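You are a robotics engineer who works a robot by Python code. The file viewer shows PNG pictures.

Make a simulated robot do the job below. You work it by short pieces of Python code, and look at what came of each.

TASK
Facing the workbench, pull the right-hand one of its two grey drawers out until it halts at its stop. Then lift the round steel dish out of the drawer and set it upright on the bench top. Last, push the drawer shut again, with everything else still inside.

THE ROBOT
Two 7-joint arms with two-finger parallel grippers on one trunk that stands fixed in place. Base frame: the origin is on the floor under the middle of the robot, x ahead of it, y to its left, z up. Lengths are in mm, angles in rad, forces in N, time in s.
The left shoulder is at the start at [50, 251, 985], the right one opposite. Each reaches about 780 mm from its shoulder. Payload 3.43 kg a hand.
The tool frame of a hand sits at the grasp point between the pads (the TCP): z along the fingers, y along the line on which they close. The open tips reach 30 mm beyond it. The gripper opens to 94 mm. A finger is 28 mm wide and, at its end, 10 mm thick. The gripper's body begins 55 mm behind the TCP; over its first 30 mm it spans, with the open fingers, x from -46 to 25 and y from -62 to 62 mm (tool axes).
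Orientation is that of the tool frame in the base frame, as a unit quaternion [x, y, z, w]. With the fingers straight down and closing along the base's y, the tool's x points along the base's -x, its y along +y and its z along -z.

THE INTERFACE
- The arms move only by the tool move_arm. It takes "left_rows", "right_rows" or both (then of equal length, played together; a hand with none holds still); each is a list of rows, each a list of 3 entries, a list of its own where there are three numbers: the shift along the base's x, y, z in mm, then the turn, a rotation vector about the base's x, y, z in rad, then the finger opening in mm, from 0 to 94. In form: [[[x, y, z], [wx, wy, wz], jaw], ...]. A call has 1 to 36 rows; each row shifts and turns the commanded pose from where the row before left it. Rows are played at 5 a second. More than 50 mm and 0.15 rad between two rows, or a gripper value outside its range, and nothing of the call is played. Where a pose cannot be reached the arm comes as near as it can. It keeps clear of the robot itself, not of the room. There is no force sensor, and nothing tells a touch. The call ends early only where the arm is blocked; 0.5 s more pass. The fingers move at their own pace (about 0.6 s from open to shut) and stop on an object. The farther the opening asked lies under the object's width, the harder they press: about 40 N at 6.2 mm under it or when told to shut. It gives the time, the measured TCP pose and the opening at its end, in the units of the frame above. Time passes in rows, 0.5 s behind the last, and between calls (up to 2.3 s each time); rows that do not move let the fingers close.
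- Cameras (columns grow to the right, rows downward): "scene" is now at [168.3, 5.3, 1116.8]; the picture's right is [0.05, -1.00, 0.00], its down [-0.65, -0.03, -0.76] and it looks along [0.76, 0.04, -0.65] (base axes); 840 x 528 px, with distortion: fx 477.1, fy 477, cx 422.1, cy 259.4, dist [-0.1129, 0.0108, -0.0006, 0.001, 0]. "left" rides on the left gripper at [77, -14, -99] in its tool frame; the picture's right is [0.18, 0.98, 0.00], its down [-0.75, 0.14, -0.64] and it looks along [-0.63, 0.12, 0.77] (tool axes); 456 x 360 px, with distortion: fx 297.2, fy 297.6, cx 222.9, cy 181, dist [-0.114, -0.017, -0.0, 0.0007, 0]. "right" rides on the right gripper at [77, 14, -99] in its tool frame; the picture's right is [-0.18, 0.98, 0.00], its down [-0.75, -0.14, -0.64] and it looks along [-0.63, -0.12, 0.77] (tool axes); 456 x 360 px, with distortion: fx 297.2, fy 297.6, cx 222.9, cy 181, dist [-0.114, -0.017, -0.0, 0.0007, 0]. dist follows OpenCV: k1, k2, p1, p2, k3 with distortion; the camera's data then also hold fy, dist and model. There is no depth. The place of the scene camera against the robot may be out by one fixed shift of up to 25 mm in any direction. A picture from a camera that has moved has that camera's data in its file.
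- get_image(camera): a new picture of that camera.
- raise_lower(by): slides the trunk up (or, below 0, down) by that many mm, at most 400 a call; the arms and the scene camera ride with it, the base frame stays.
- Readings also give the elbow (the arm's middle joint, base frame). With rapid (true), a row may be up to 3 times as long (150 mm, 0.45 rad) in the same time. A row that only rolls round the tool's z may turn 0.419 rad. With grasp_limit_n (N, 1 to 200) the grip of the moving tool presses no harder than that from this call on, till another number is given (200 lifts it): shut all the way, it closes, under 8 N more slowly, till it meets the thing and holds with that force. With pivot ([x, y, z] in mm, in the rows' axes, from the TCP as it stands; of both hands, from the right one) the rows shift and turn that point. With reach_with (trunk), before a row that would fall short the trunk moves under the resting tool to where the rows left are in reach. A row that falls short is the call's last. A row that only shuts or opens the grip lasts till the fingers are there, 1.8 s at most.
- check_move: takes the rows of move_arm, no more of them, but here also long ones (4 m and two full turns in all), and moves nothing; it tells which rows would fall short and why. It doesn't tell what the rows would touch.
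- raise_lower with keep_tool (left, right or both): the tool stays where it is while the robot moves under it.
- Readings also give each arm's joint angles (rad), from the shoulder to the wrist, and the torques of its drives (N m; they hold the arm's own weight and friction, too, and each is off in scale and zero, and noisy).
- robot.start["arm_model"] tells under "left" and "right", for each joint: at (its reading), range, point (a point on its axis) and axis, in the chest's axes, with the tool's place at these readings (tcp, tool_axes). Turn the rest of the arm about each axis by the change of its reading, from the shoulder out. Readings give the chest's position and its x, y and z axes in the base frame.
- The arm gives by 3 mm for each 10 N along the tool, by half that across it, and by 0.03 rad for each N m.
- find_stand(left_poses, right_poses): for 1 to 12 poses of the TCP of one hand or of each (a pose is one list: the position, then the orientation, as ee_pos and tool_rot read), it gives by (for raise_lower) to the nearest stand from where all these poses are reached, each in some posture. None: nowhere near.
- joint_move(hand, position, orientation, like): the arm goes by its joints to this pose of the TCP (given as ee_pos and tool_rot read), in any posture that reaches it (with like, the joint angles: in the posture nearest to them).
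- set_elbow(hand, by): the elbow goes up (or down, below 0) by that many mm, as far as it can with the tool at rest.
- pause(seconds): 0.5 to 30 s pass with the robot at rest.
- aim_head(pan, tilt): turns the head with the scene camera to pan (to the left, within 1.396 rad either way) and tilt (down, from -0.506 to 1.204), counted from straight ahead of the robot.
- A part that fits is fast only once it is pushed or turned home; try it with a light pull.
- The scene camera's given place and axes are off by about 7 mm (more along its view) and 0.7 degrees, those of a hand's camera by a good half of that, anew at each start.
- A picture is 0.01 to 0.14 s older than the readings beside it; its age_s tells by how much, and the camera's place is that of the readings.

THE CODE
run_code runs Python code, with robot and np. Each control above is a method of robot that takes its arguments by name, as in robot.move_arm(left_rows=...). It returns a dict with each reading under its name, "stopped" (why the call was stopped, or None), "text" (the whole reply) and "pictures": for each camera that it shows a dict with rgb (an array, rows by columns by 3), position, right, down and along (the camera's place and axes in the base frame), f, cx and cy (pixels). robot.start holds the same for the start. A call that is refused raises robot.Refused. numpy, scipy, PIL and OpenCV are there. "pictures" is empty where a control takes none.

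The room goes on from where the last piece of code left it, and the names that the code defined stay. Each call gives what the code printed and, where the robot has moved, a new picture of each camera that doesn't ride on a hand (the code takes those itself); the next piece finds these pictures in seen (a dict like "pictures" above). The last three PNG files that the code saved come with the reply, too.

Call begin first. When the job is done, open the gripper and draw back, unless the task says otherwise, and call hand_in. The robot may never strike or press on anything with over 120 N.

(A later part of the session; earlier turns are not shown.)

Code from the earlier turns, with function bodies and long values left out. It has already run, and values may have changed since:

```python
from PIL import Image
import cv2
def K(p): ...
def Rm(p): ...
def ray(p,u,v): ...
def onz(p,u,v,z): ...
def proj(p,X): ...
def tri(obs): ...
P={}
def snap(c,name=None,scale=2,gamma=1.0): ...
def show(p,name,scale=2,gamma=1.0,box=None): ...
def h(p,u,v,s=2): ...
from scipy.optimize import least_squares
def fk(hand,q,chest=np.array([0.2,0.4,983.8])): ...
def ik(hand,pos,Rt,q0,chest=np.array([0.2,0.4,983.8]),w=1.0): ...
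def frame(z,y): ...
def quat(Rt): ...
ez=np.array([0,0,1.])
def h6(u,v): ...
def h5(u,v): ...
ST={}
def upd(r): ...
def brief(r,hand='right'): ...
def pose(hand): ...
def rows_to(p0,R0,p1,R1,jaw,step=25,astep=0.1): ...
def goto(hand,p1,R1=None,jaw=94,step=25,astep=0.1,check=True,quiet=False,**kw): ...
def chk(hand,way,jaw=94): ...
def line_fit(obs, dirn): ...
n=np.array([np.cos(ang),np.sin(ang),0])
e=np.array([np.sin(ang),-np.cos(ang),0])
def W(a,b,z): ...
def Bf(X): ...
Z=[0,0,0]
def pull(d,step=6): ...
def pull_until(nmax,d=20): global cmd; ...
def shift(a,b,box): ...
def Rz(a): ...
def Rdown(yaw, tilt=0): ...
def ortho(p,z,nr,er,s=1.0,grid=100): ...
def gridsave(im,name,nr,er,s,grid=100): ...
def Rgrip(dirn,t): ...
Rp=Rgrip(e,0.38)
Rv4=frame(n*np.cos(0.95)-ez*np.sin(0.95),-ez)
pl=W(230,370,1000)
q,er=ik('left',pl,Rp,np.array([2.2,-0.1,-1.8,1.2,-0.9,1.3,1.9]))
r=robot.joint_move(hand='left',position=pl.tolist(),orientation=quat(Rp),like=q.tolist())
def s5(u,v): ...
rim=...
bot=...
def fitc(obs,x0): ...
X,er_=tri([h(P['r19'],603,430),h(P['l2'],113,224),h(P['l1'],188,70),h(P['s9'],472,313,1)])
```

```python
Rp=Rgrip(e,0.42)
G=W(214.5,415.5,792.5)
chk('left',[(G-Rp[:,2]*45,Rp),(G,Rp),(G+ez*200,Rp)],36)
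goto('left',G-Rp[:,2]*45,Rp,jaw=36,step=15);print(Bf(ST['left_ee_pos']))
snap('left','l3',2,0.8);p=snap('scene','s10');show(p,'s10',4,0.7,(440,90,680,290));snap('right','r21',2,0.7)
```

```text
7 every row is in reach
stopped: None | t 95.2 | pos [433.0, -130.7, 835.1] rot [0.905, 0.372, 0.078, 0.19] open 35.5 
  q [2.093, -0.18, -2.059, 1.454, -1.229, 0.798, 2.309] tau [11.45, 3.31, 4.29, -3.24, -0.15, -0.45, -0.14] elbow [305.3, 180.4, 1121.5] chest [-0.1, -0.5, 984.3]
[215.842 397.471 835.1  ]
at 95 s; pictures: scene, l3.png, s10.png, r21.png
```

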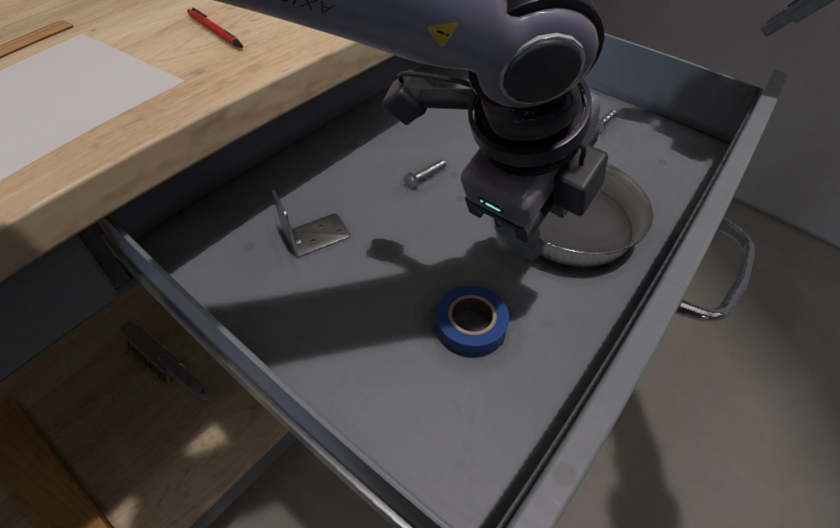

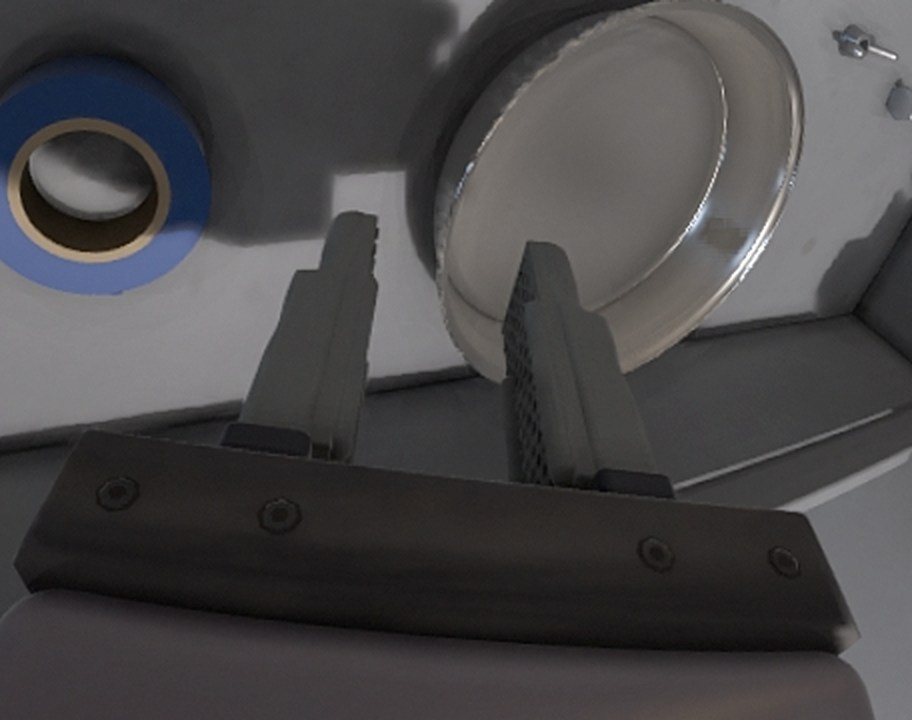

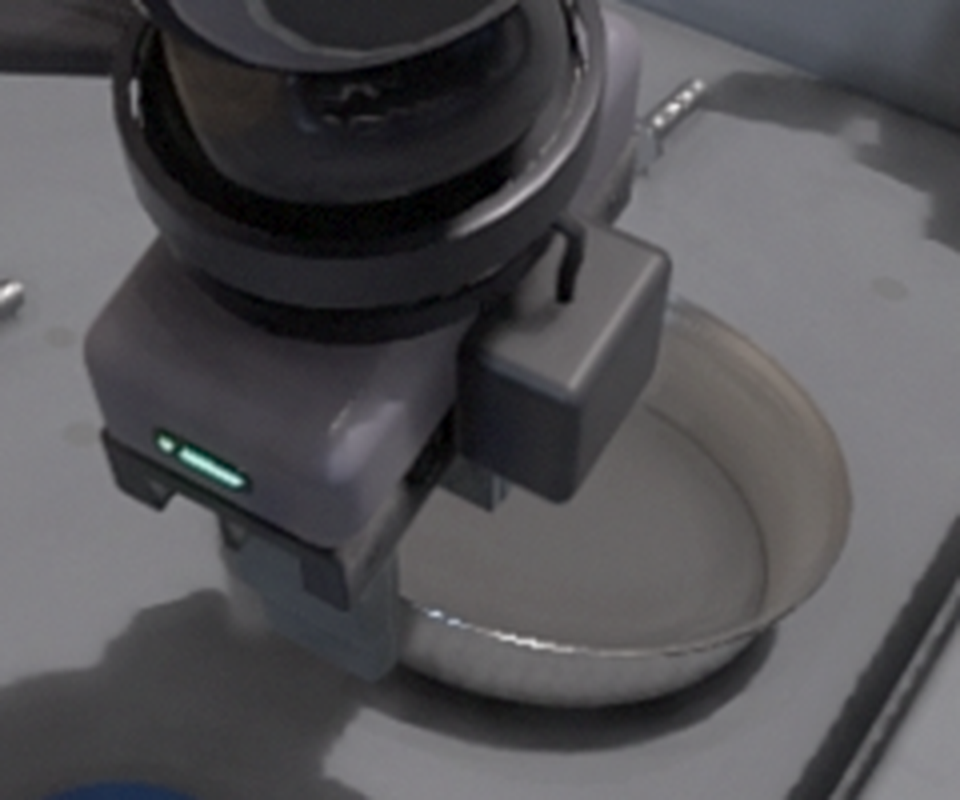

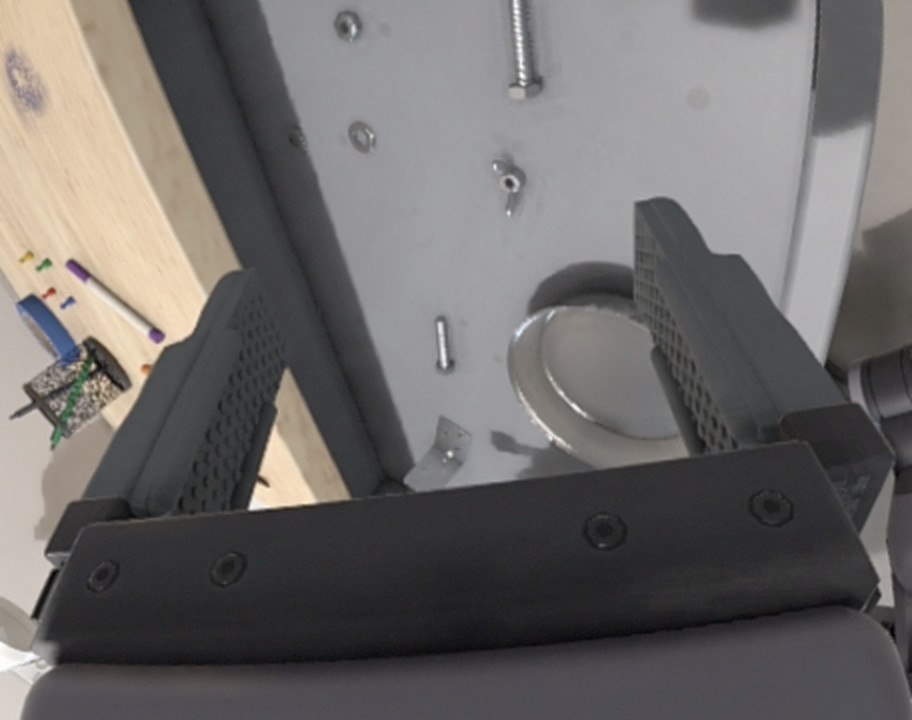

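```python
goto('left',G,Rp,jaw=30,step=8);print(Bf(ST['left_ee_pos']))
p=snap('left','l4',2,0.8)
def overlay(p,name,circs,scale=2,gamma=0.8):
    im=np.array(Image.fromarray((255*(p['rgb']/255.)**gamma).astype(np.uint8)).resize((p['rgb'].shape[1]*scale,p['rgb'].shape[0]*scale),Image.LANCZOS))
    for (a,b,z,r_) in circs:
        X=[W(a+r_*np.cos(t),b+r_*np.sin(t),z) for t in np.linspace(0,2*np.pi,48)]
        for u,v in (proj(p,X)+.5)*scale-.5: cv2.circle(im,(int(round(u)),int(round(v))),2,(255,0,0),-1)
    Image.fromarray(im).save(name+'.png')
overlay(p,'l4',[(214.2,491,789.2,74.6),(214.1,490.8,761.7,62)])
```

```text
stopped: None | t 96.8 | pos [442.9, -144.9, 792.8] rot [0.904, 0.372, 0.079, 0.195] open 29.7 
  q [1.963, -0.236, -2.087, 1.365, -1.337, 0.77, 2.339] tau [12.38, 2.54, 4.04, -2.28, -0.2, -0.47, -0.09] elbow [316.8, 165.5, 1086.0] chest [-0.2, -0.4, 984.0]
[212.891 414.528 792.8  ]
at 97 s; pictures: scene, l4.png
```

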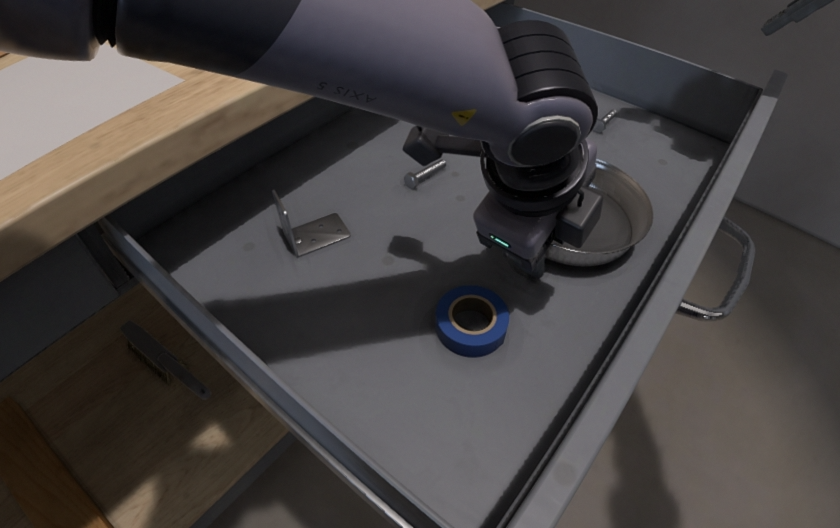

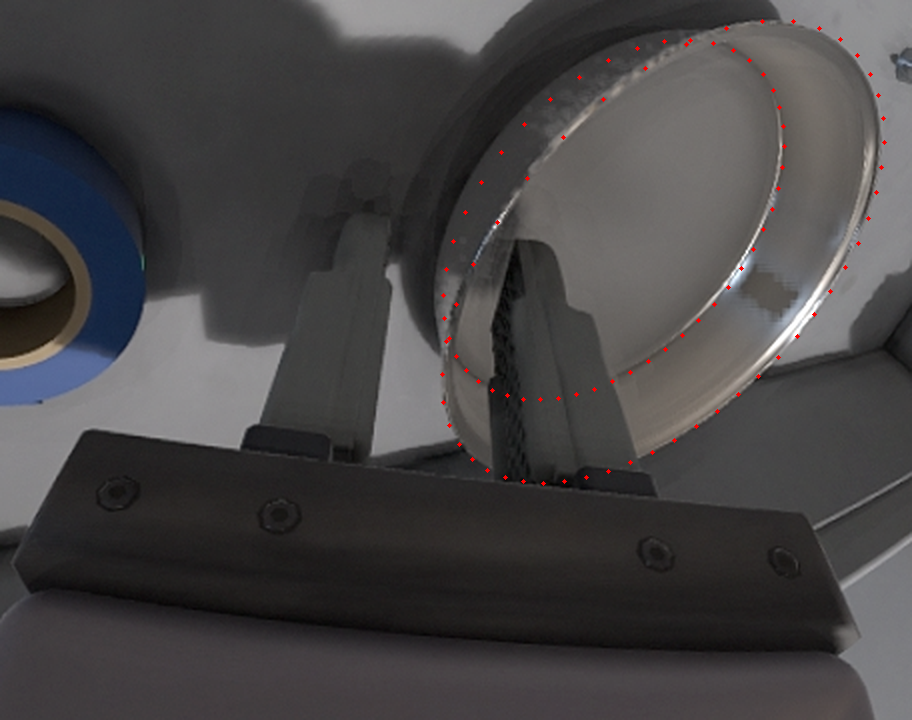

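```python
r=robot.move_arm(left_rows=[[(n*1.2).tolist(),Z,18],[Z,Z,12],[Z,Z,8],[Z,Z,0],[Z,Z,0],[Z,Z,0]]);brief(r,'left');print(Bf(ST['left_ee_pos']))
p=snap('left','l5',2,0.8);overlay(p,'l5',[(214.2,491,789.2,74.6),(214.1,490.8,761.7,62)])
r=robot.move_arm(left_rows=[[[0,0,2.5],Z,0]]*4);brief(r,'left');print(Bf(ST['left_ee_pos']))
p=snap('left','l6',2,0.8);overlay(p,'l6',[(214.2,491,799.2,74.6),(214.1,490.8,771.7,62)])
```

```text
stopped: None | t 98.8 | pos [444.1, -143.6, 791.2] rot [0.904, 0.372, 0.079, 0.192] open 2.7 
  q [1.96, -0.236, -2.087, 1.36, -1.333, 0.775, 2.328] tau [12.97, 2.67, 5.43, -2.96, -0.21, -0.77, -0.17] elbow [317.9, 162.6, 1083.3] chest [0.0, -0.4, 984.0]
[214.659 414.448 791.2  ]
stopped: None | t 100.2 | pos [444.5, -143.4, 802.5] rot [0.904, 0.372, 0.079, 0.195] open 2.7 
  q [1.979, -0.222, -2.07, 1.367, -1.321, 0.789, 2.321] tau [13.96, 2.92, 5.12, -3.13, -0.43, -0.78, -0.1] elbow [317.0, 167.6, 1090.0] chest [0.1, -0.5, 984.0]
[215.084 414.588 802.5  ]
at 100 s; pictures: scene, l5.png, l6.png
```

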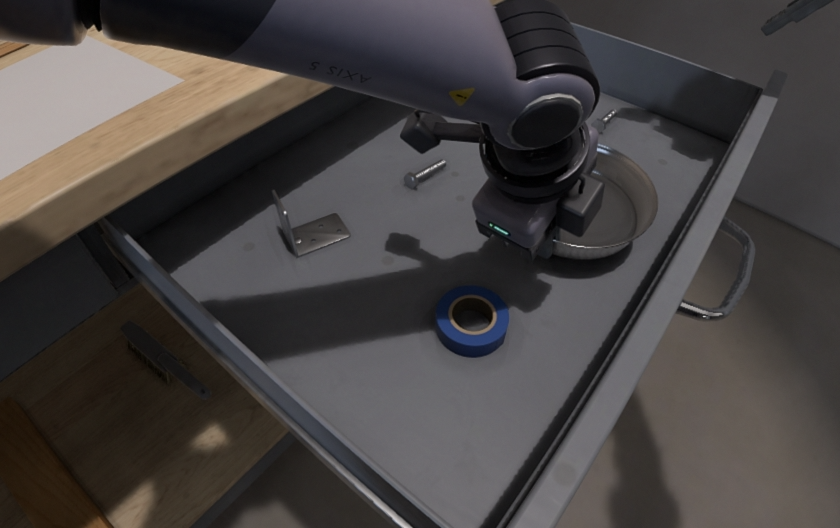

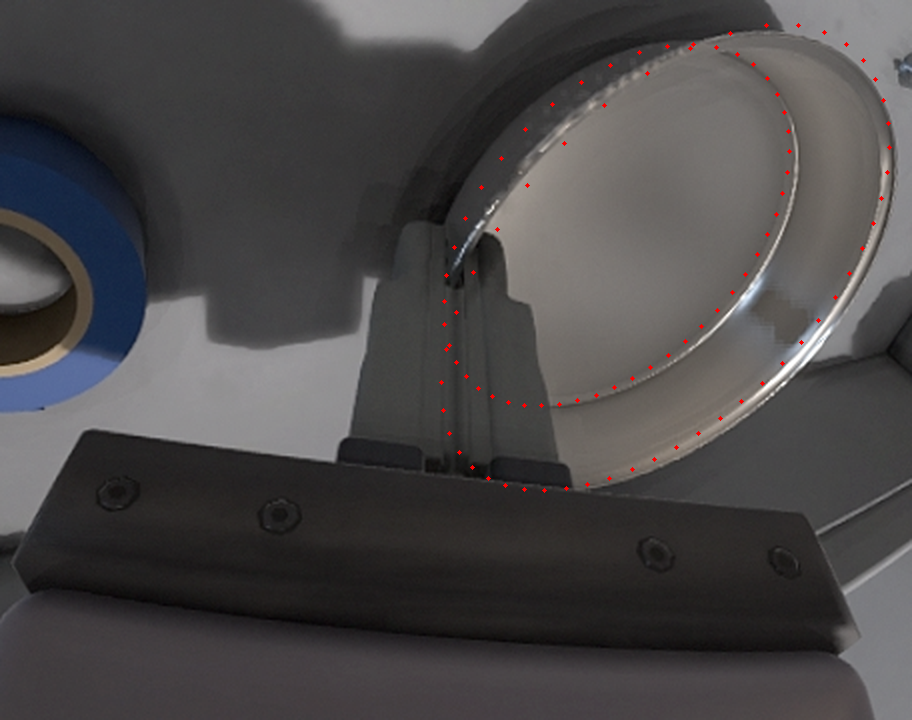

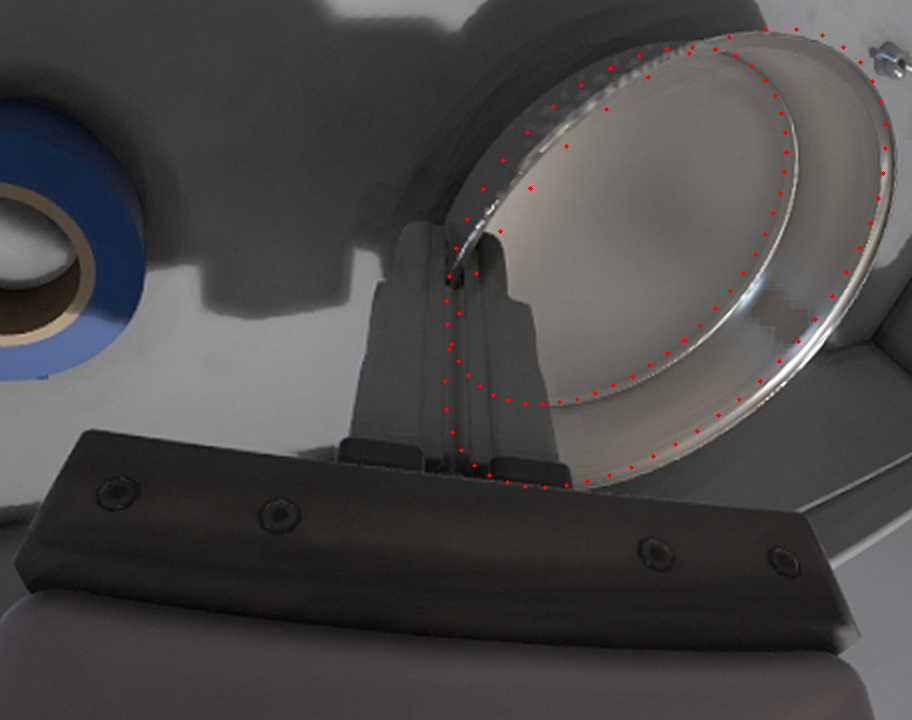

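```python
Gc=np.array(ST['left_ee_pos'])
goto('left',Gc+ez*60,Rp,jaw=0,step=10,quiet=True)
goto('left',W(230,405,1010),Rp,jaw=0,step=15);print(Bf(ST['left_ee_pos']))
snap('left','l7',2,0.8);snap('right','r22',2,0.7)
robot.aim_head(pan=-0.4,tilt=0.55);snap('scene','s11',2,0.7)
```

```text
stopped: None | t 104.6 | pos [444.9, -127.9, 1008.3] rot [0.903, 0.376, 0.08, 0.19] open 2.7 
  q [2.234, -0.131, -1.765, 1.164, -1.054, 1.229, 2.059] tau [12.32, 5.48, 4.71, -3.82, -0.38, -0.94, -0.14] elbow [282.9, 192.9, 1158.7] chest [0.1, -0.4, 983.9]
[ 226.271  403.852 1008.3  ]
at 106 s; pictures: scene, l7.png, r22.png, s11.png
```

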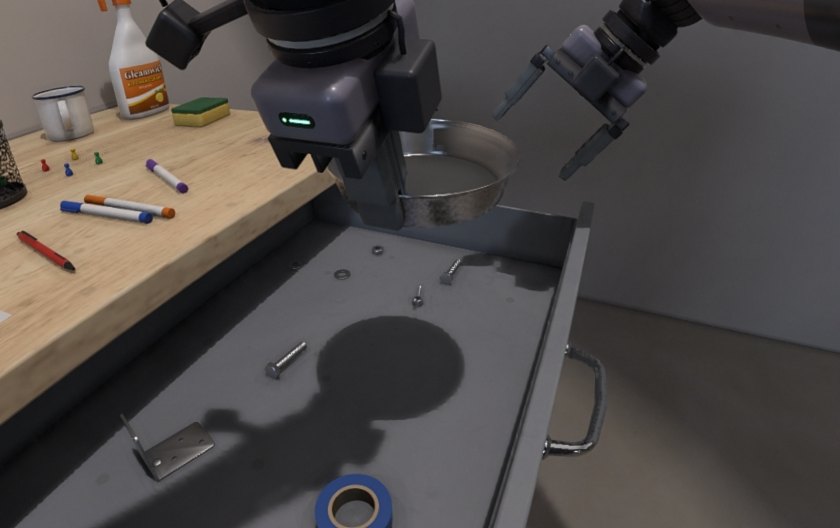

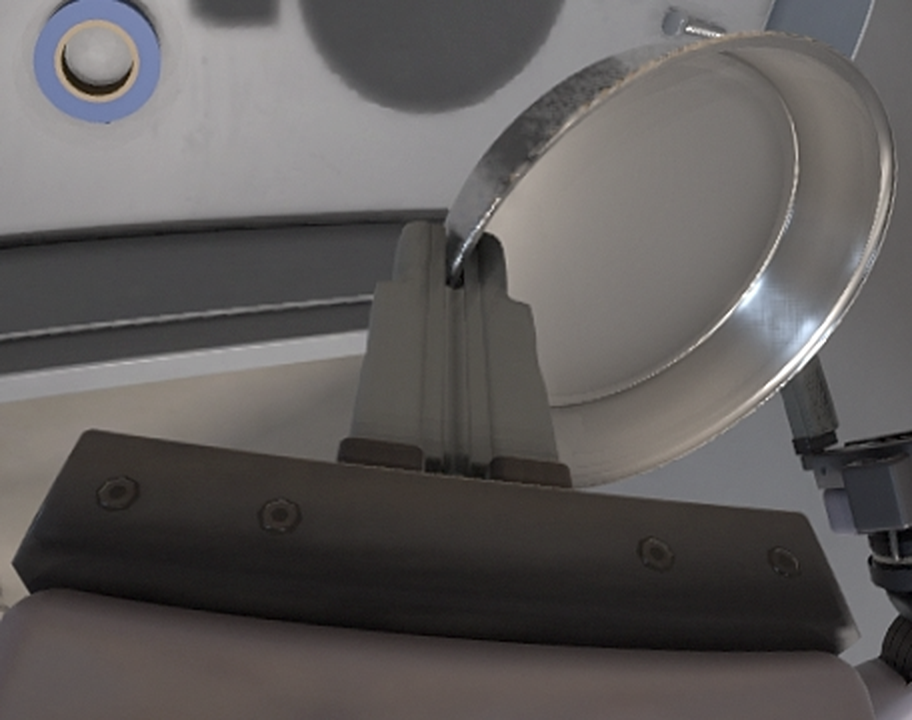

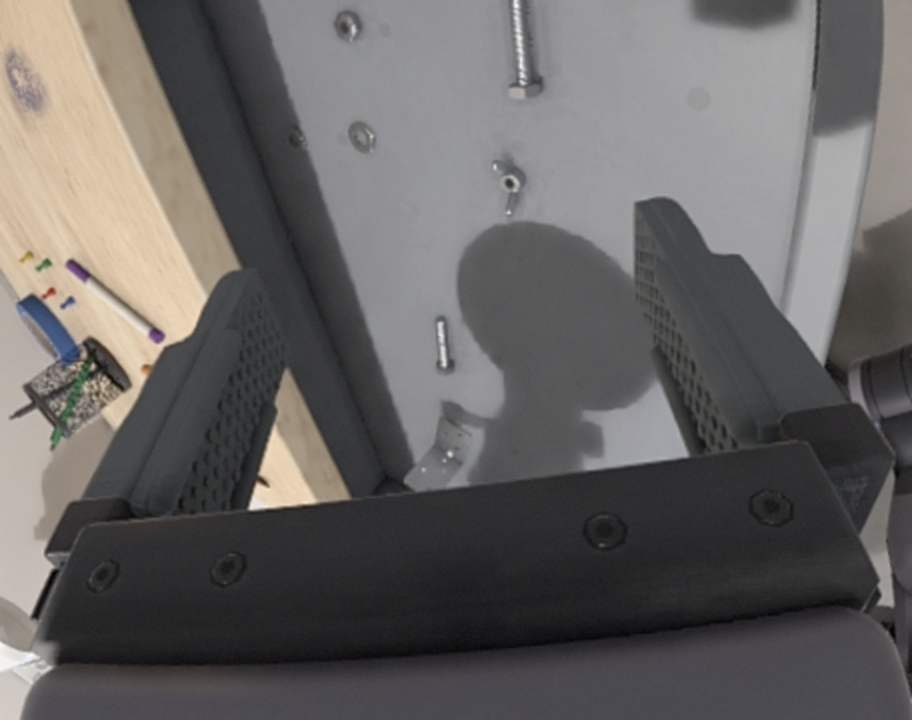

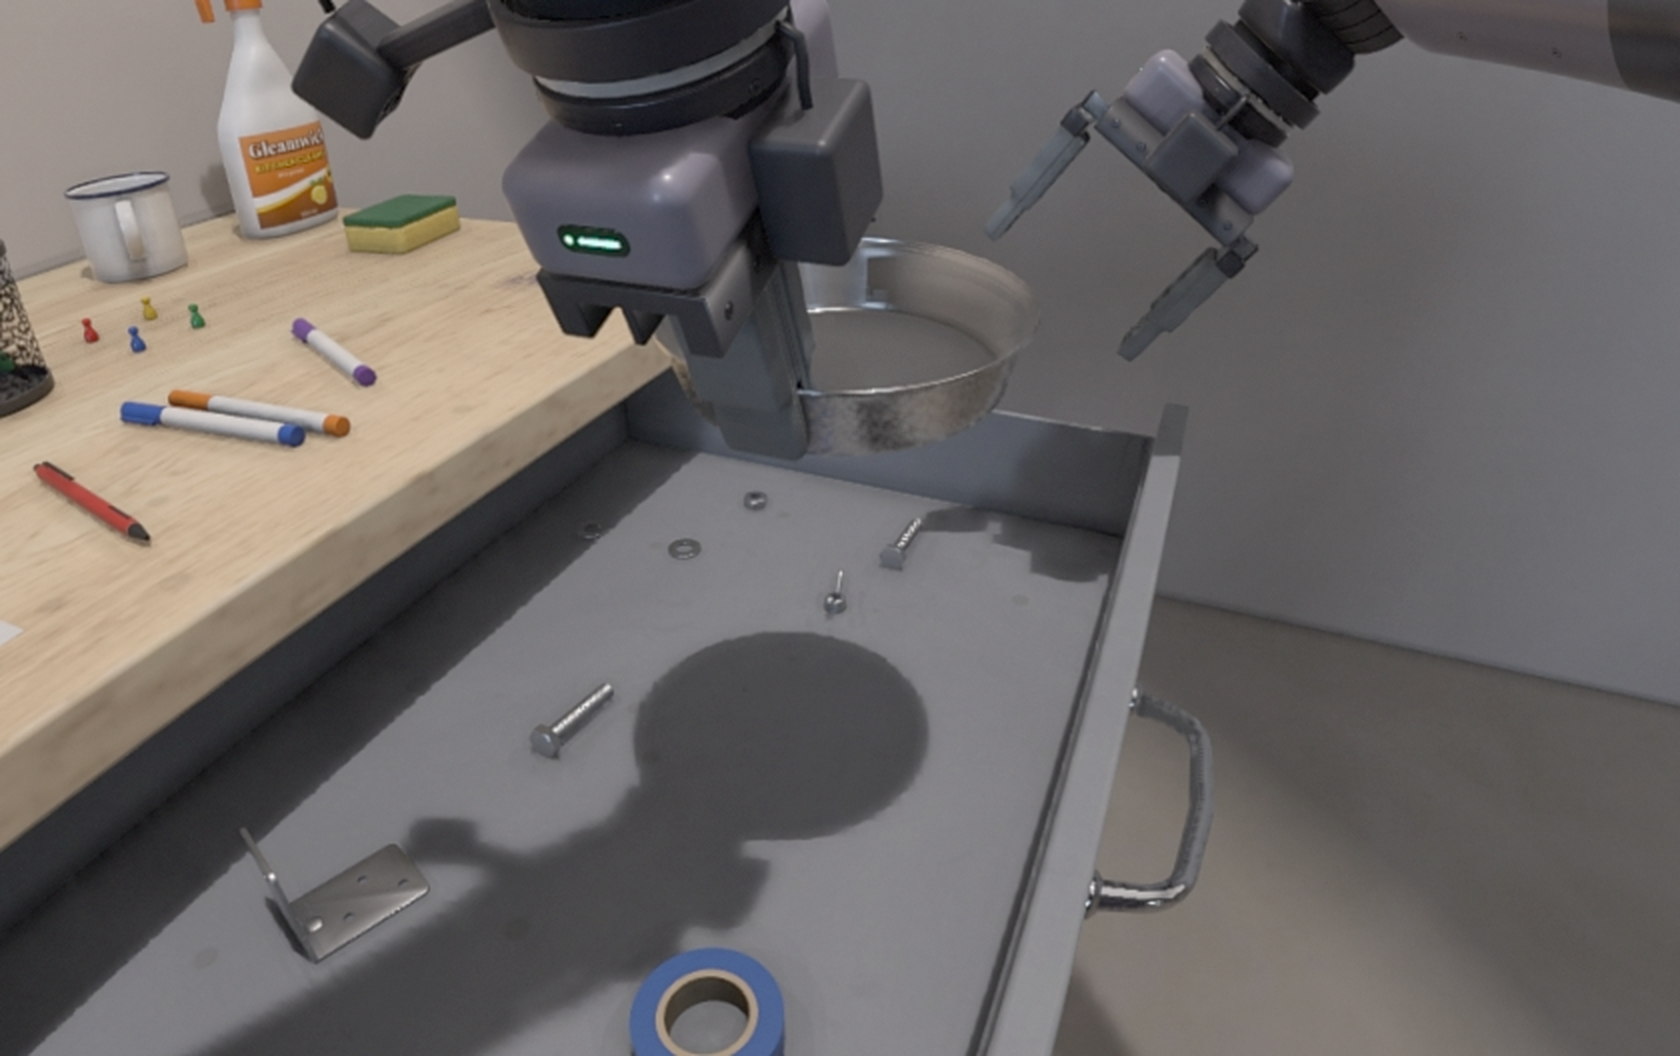

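```python
chk('left',[(W(400,200,1150),Rp)],0)
```

```text
7 every row is in reach
at 106 s; pictures: scene
```

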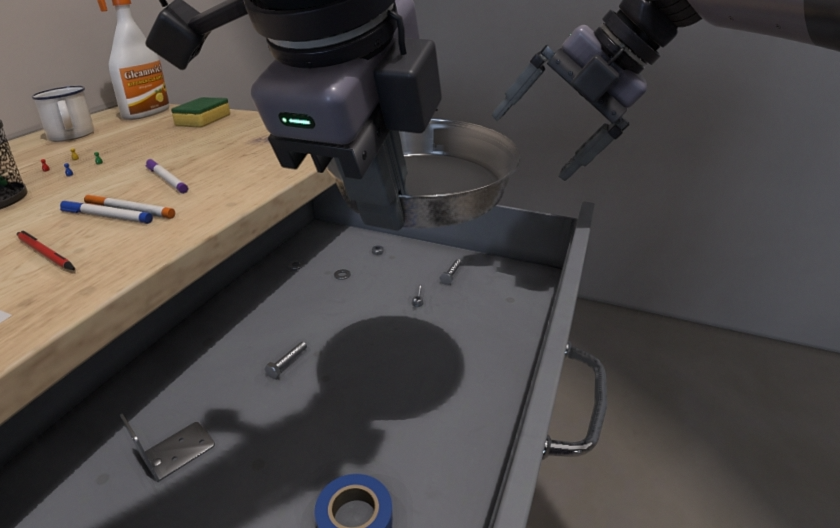

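```python
goto('left',W(400,200,1150),Rp,jaw=0,step=15);print(Bf(ST['left_ee_pos']))
upd(robot.aim_head(pan=0.3,tilt=0.05));p=snap('scene','s12',2,0.8);print(p['position'],Bf(p['position']))
snap('left','l8',2,0.8)
```

```text
stopped: None | t 110.4 | pos [428.2, 140.2, 1150.0] rot [0.906, 0.367, 0.082, 0.192] open 2.7 
  q [2.445, 0.572, -1.672, 1.419, -0.941, 1.616, 1.726] tau [11.6, -0.98, 5.29, -3.29, -0.08, -1.05, -0.1] elbow [218.5, 396.6, 1182.4] chest [0.1, -0.4, 984.7]
[ 402.98  201.54 1150.  ]
[ 177.3   36.5 1197. ] [ 151.699   98.768 1197.   ]
at 112 s; pictures: scene, s12.png, l8.png
```

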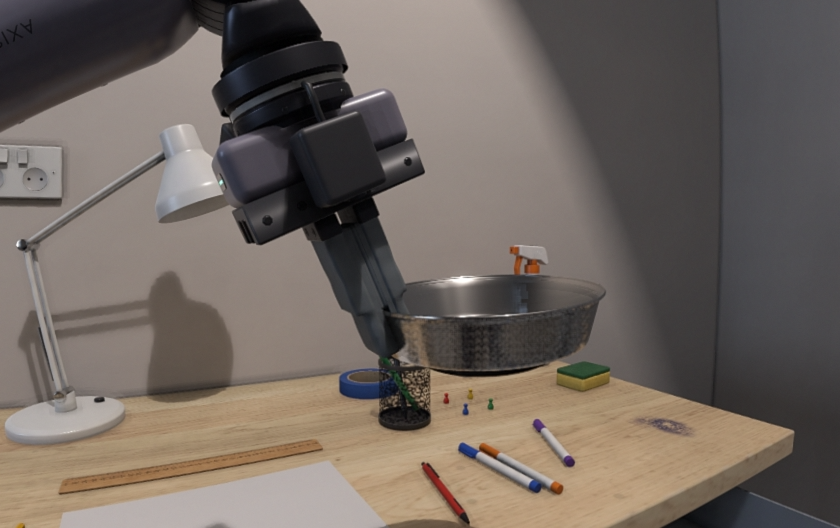

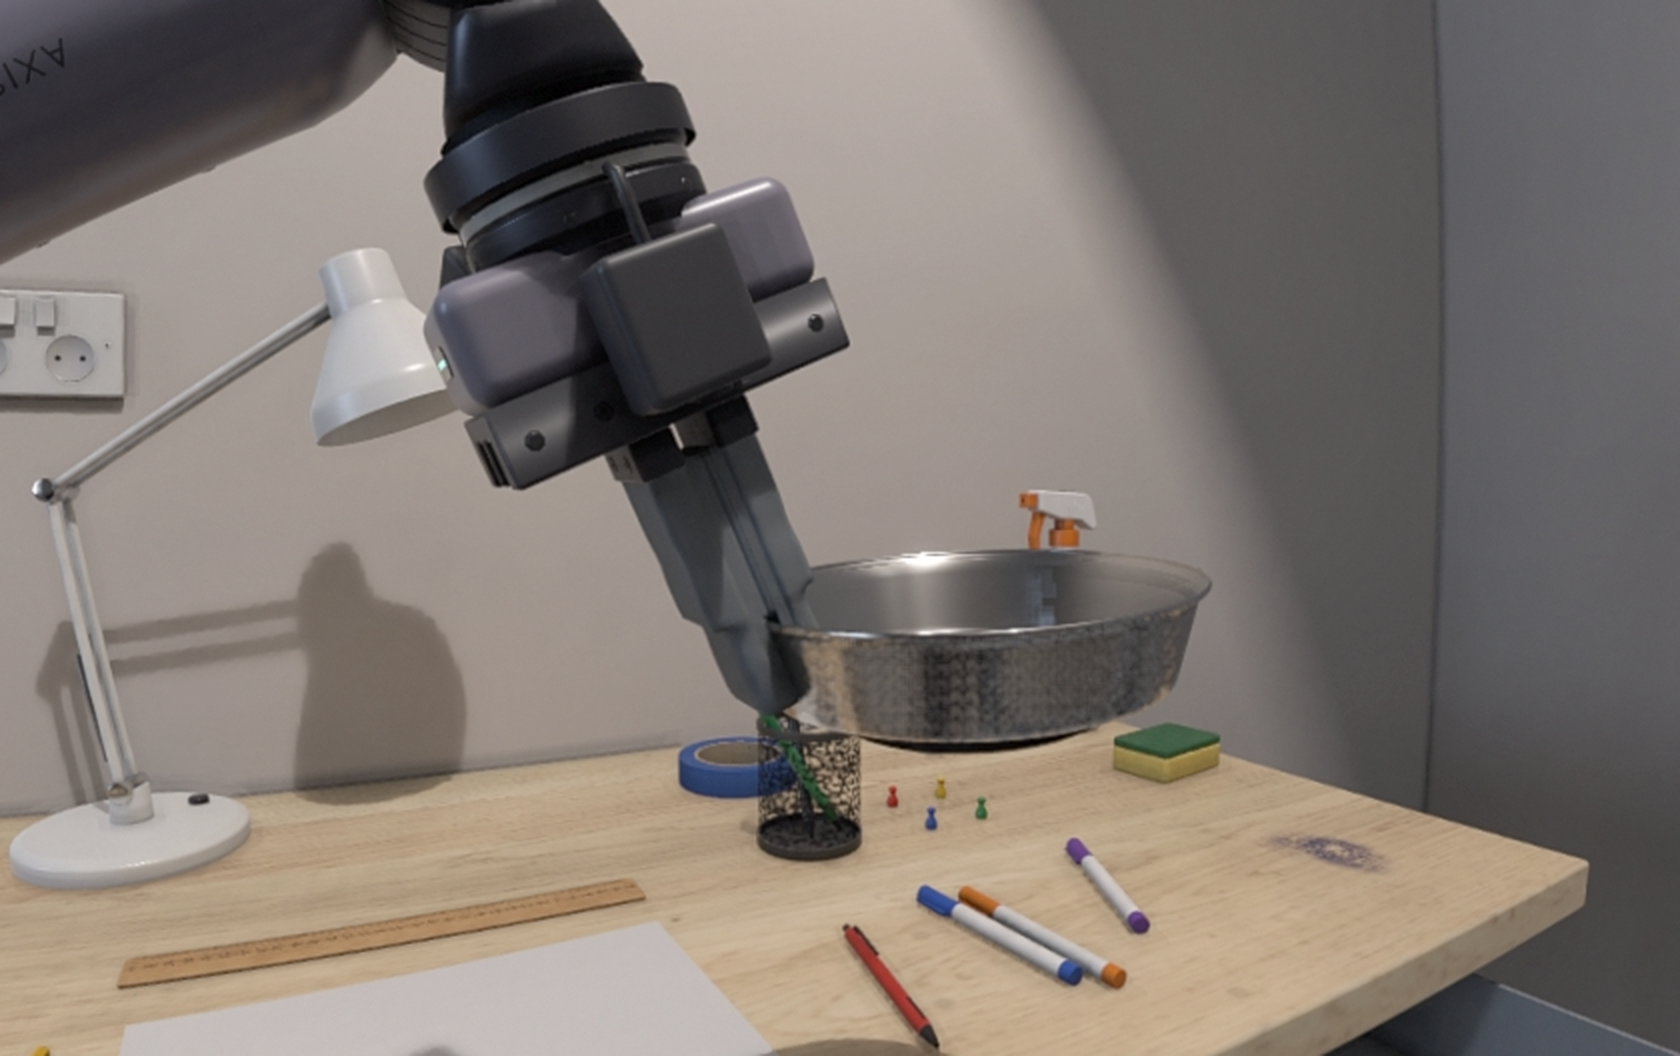

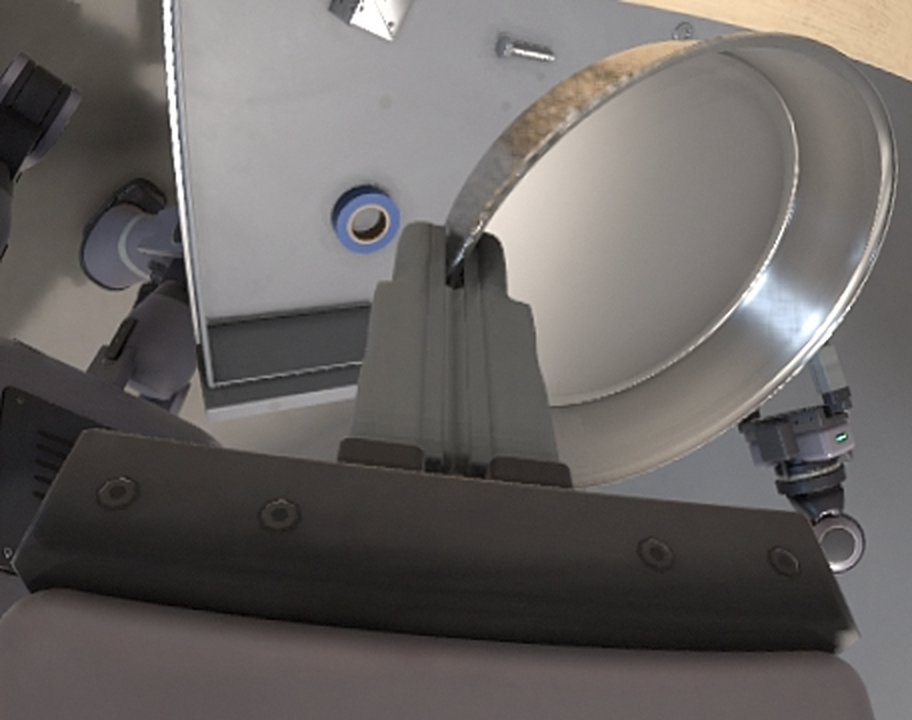

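```python
s12=P['s12'];l8=P['l8']
o1=[h(s12,*x) for x in [(1212,582),(1180,564),(1100,552),(1000,549),(900,555),(815,567),(775,623),(830,633),(900,635),(1000,630),(1100,618),(1180,603)]]
o2=[h(l8,*x) for x in [(456,268),(490,212),(550,140),(620,84),(690,48),(760,31),(830,45),(880,100),(897,170),(885,245),(845,325),(780,398),(700,452),(620,485)]]
def fit3(obs,x0,shift=False):
    def f(x):
        c=W(*x[:3]);m=n*x[3]+e*x[4]+ez;m/=np.linalg.norm(m)
        a=np.cross(m,n);a/=np.linalg.norm(a);b=np.cross(m,a);t=np.linspace(0,2*np.pi,1500)
        C=c+74.6*(np.outer(np.cos(t),a)+np.outer(np.sin(t),b));out=[]
        cache={}
        for p,u,v in obs:
            if id(p) not in cache: cache[id(p)]=proj(p,C)
            U=cache[id(p)];i=np.argmin(np.linalg.norm(U-[u,v],axis=1));tt=U[(i+1)%1499]-U[i-1 if i else 1498];tt/=np.linalg.norm(tt);d=U[i]-[u,v]
            out.append(tt[0]*d[1]-tt[1]*d[0])
        return out
    s=least_squares(f,x0,x_scale=[1,1,1,.01,.01]);return s.x,np.std(s.fun)
for o in (o1,o2,o1+o2): print(fit3(o,[402,277,1151,0,-0.05]))
pL,RL=pose('left');print(Bf(pL),Bf(RL[:,2]),Bf(RL[:,0]))
```

```text
(array([ 398.94 ,  269.833, 1162.037,   -0.006,   -0.073]), np.float64(0.6265446750421497))
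(array([ 398.706,  279.077, 1147.286,    0.019,   -0.104]), np.float64(0.6681013247669724))
(array([ 400.322,  263.532, 1159.844,    0.001,   -0.038]), np.float64(5.031553931649294))
[ 402.557  201.825 1150.   ] [ 0.006  0.409 -0.912] [1.    0.007 0.009]
at 112 s; pictures: none, as the robot has not moved
```

```python
Rq=Rgrip(n,0.345);Rm_=Rgrip((n+e)/2**.5,0.345)
way=[(W(570,0,1080),Rm_),(W(759,-200,1040),Rq),(W(759,-200,945),Rq)]
chk('left',way,0)
goto('left',*way[0],jaw=0,step=18,astep=0.06);print(Bf(ST['left_ee_pos']),Bf(ST['left_elbow']))
upd(robot.aim_head(pan=0.95,tilt=0.45))
```

```text
14 every row is in reach
stopped: None | t 115.4 | pos [405.3, 400.2, 1078.6] rot [0.699, 0.694, 0.119, 0.125] open 2.7 
  q [2.583, 1.157, -1.911, 1.658, -1.279, 1.817, 2.061] tau [9.25, -7.46, 5.85, -1.64, -0.28, -0.88, -0.11] elbow [128.1, 516.4, 1100.9] chest [-0.5, 0.8, 984.8]
[ 569.586    0.624 1078.6  ] [ 454.286 -276.952 1100.9  ]
at 117 s; pictures: scene
```

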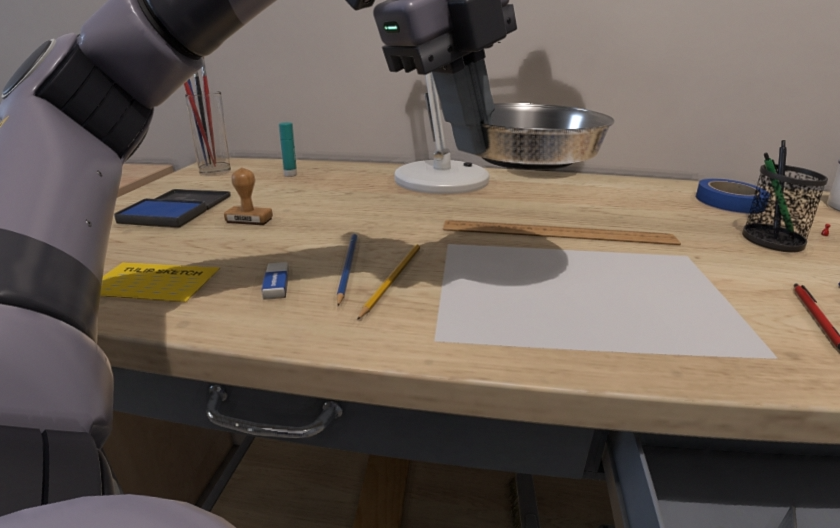

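```python
P['s13']=seen['scene'];snap('left','l9',2,0.8)
goto('left',*way[1],jaw=0,step=15,astep=0.05);print(Bf(ST['left_ee_pos']),Bf(ST['left_elbow']))
snap('left','l10',2,0.9)
nr,er=(550,1100),(-450,100)
im=ortho(P['s13'],900,nr,er,1.6)
cv2.circle(im,(int((-200-er[0])*1.6),int((nr[1]-835)*1.6)),int(75*1.6),(255,0,0),1)
gridsave(im,'ortho',nr,er,1.6)
```

```text
stopped: None | t 121.2 | pos [400.9, 674.7, 1041.8] rot [0.377, 0.911, 0.156, 0.066] open 2.7 
  q [2.545, 1.201, -2.091, 0.927, -1.705, 1.768, 1.943] tau [9.15, -12.38, 5.03, 1.09, -0.26, -0.75, -0.1] elbow [126.9, 520.4, 1079.4] chest [1.1, 0.7, 982.1]
[ 759.54  -197.585 1041.8  ] [ 456.247 -280.639 1079.4  ]
at 121 s; pictures: scene, l9.png, l10.png, ortho.png
```

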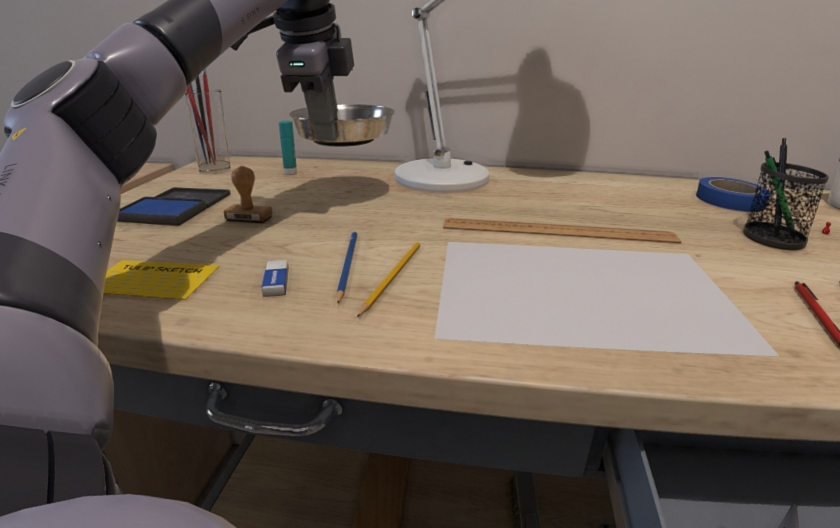

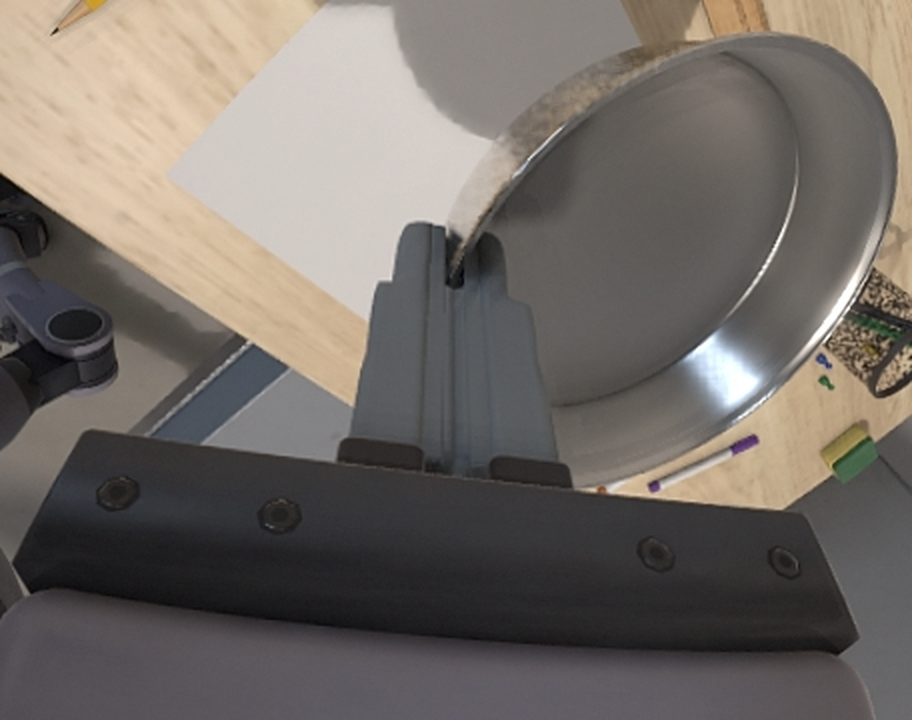

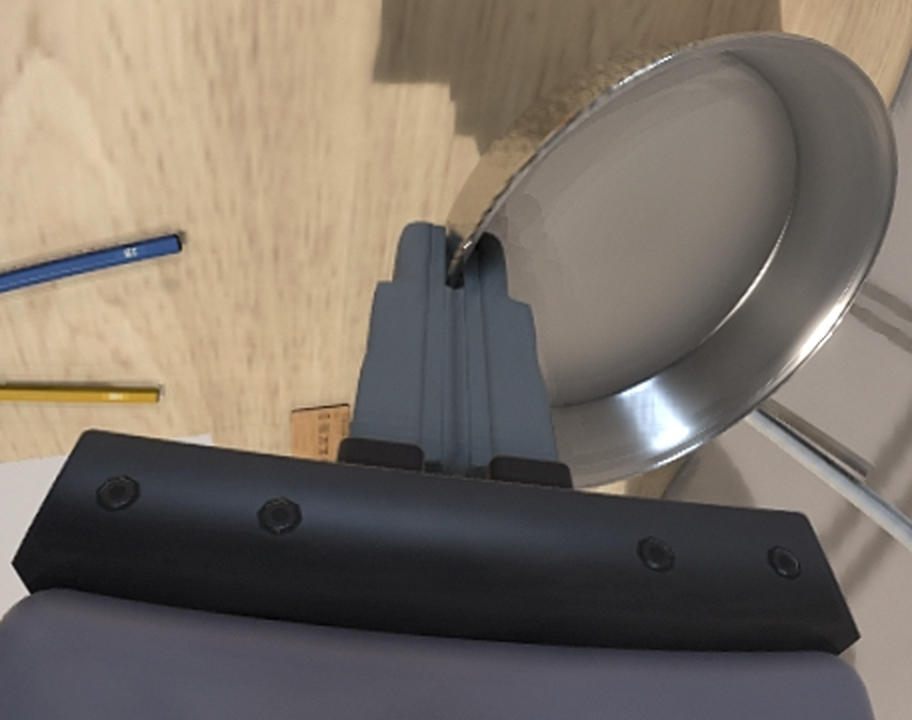

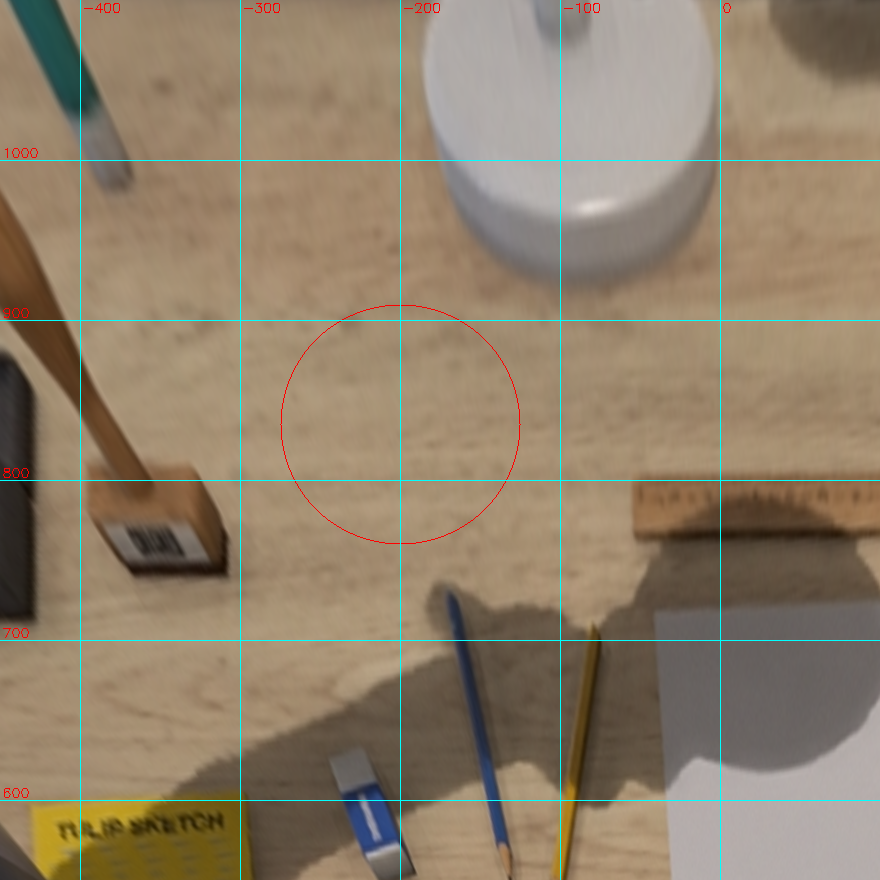

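```python
goto('left',W(760,-200,966),Rq,jaw=0,step=10);print(Bf(ST['left_ee_pos']),Bf(ST['left_elbow']))
snap('left','l11',2,0.9)
X,er_=tri([h(P['l9'],168,178),h(P['s13'],436,341,1)]);print('paper',Bf(X),er_)
X,er_=tri([h(P['l10'],291,409),h(P['s13'],443,229,1)]);print('ruler',Bf(X),er_)
p=snap('scene','s14');show(p,'s14',5,0.8,(210,120,440,270))
```

```text
stopped: None | t 123.8 | pos [397.5, 678.1, 965.0] rot [0.378, 0.91, 0.159, 0.065] open 2.7 
  q [2.473, 1.382, -2.094, 1.15, -1.751, 1.663, 2.035] tau [8.54, -12.45, 6.25, 0.58, -0.25, -0.68, -0.19] elbow [103.9, 542.5, 1033.2] chest [1.1, 0.8, 982.1]
[ 759.515 -202.394  965.   ] [ 455.444 -312.526 1033.2  ]
paper [497.29  -18.472 908.048] [6.2, 6.2]
ruler [748.964 -50.123 908.619] [1.9, 1.9]
at 124 s; pictures: scene, l11.png, s14.png
```

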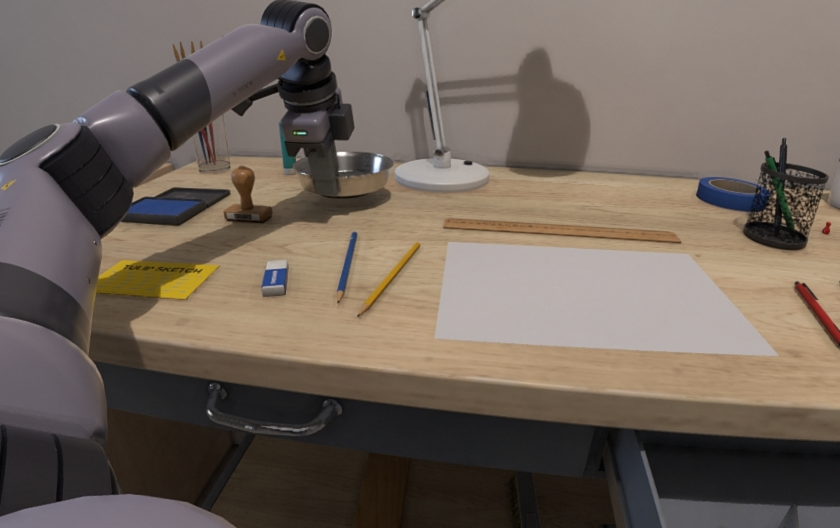

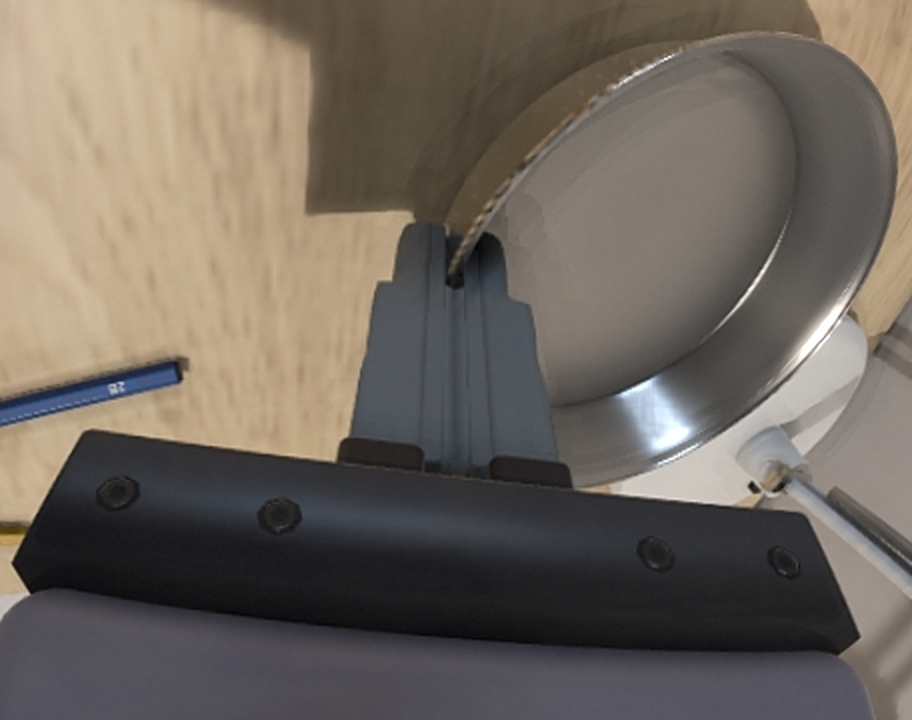

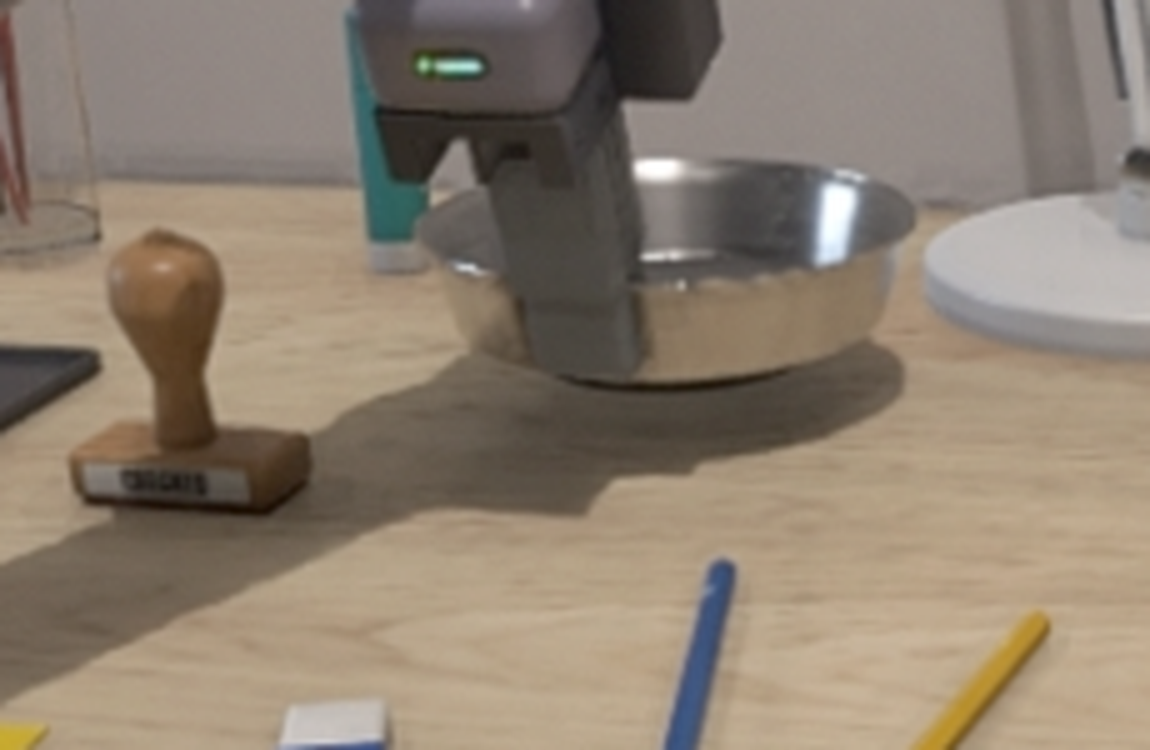

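```python
X,er_=tri([h(P['l10'],181,242),h(P['l11'],179,371)]);print('pencil end',Bf(X),er_)
ref=P['l11'];zc=965.0
def down(d):
    global zc
    r=upd(robot.move_arm(left_rows=[[[0,0,-d/2],Z,0]]*2));zc-=d
    p=robot.get_image(camera='left')['pictures']['left']
    sh=shift(ref,p,(380,20,456,140))
    print('cmd',zc,Bf(ST['left_ee_pos']),r['left_opening'],r['left_joint torques'],sh,r['stopped']);return sh,p
for d in (5,4,2,2,2,2):
    sh,p=down(d)
    if np.abs(sh).max()>1.2 or ST['left_ee_pos'][2]-zc>3: break
show(p,'l12',2,0.9);p=snap('scene','s14');show(p,'s14',5,0.8,(210,120,440,270))
```

```text
pencil end [ 703.113 -141.138  897.414] [0.2, 0.2]
cmd 960.0 [ 760.723 -201.198  960.9  ] 2.7 [7.85, -11.58, 6.05, 0.99, -0.25, -0.84, -0.13] [0.09 0.13] None
cmd 956.0 [ 760.438 -201.621  956.   ] 2.7 [7.98, -11.48, 6.02, 1.11, -0.28, -0.82, -0.13] [0.04 0.16] None
cmd 954.0 [ 761.213 -202.12   954.5  ] 2.7 [7.85, -11.48, 6.02, 1.05, -0.23, -0.79, -0.11] [0.07 0.12] None
cmd 952.0 [ 761.426 -202.05   952.4  ] 2.7 [7.85, -11.34, 6.21, 0.98, -0.27, -0.82, -0.12] [0.05 0.09] None
cmd 950.0 [ 760.015 -201.477  951.3  ] 2.7 [7.77, -11.45, 6.14, 1.1, -0.28, -0.83, -0.11] [-0.06  0.1 ] None
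cmd 948.0 [ 760.786 -202.683  949.2  ] 2.7 [7.75, -11.49, 6.14, 1.17, -0.3, -0.83, -0.11] [0.   0.07] None
at 128 s; pictures: scene, l12.png, s14.png
```

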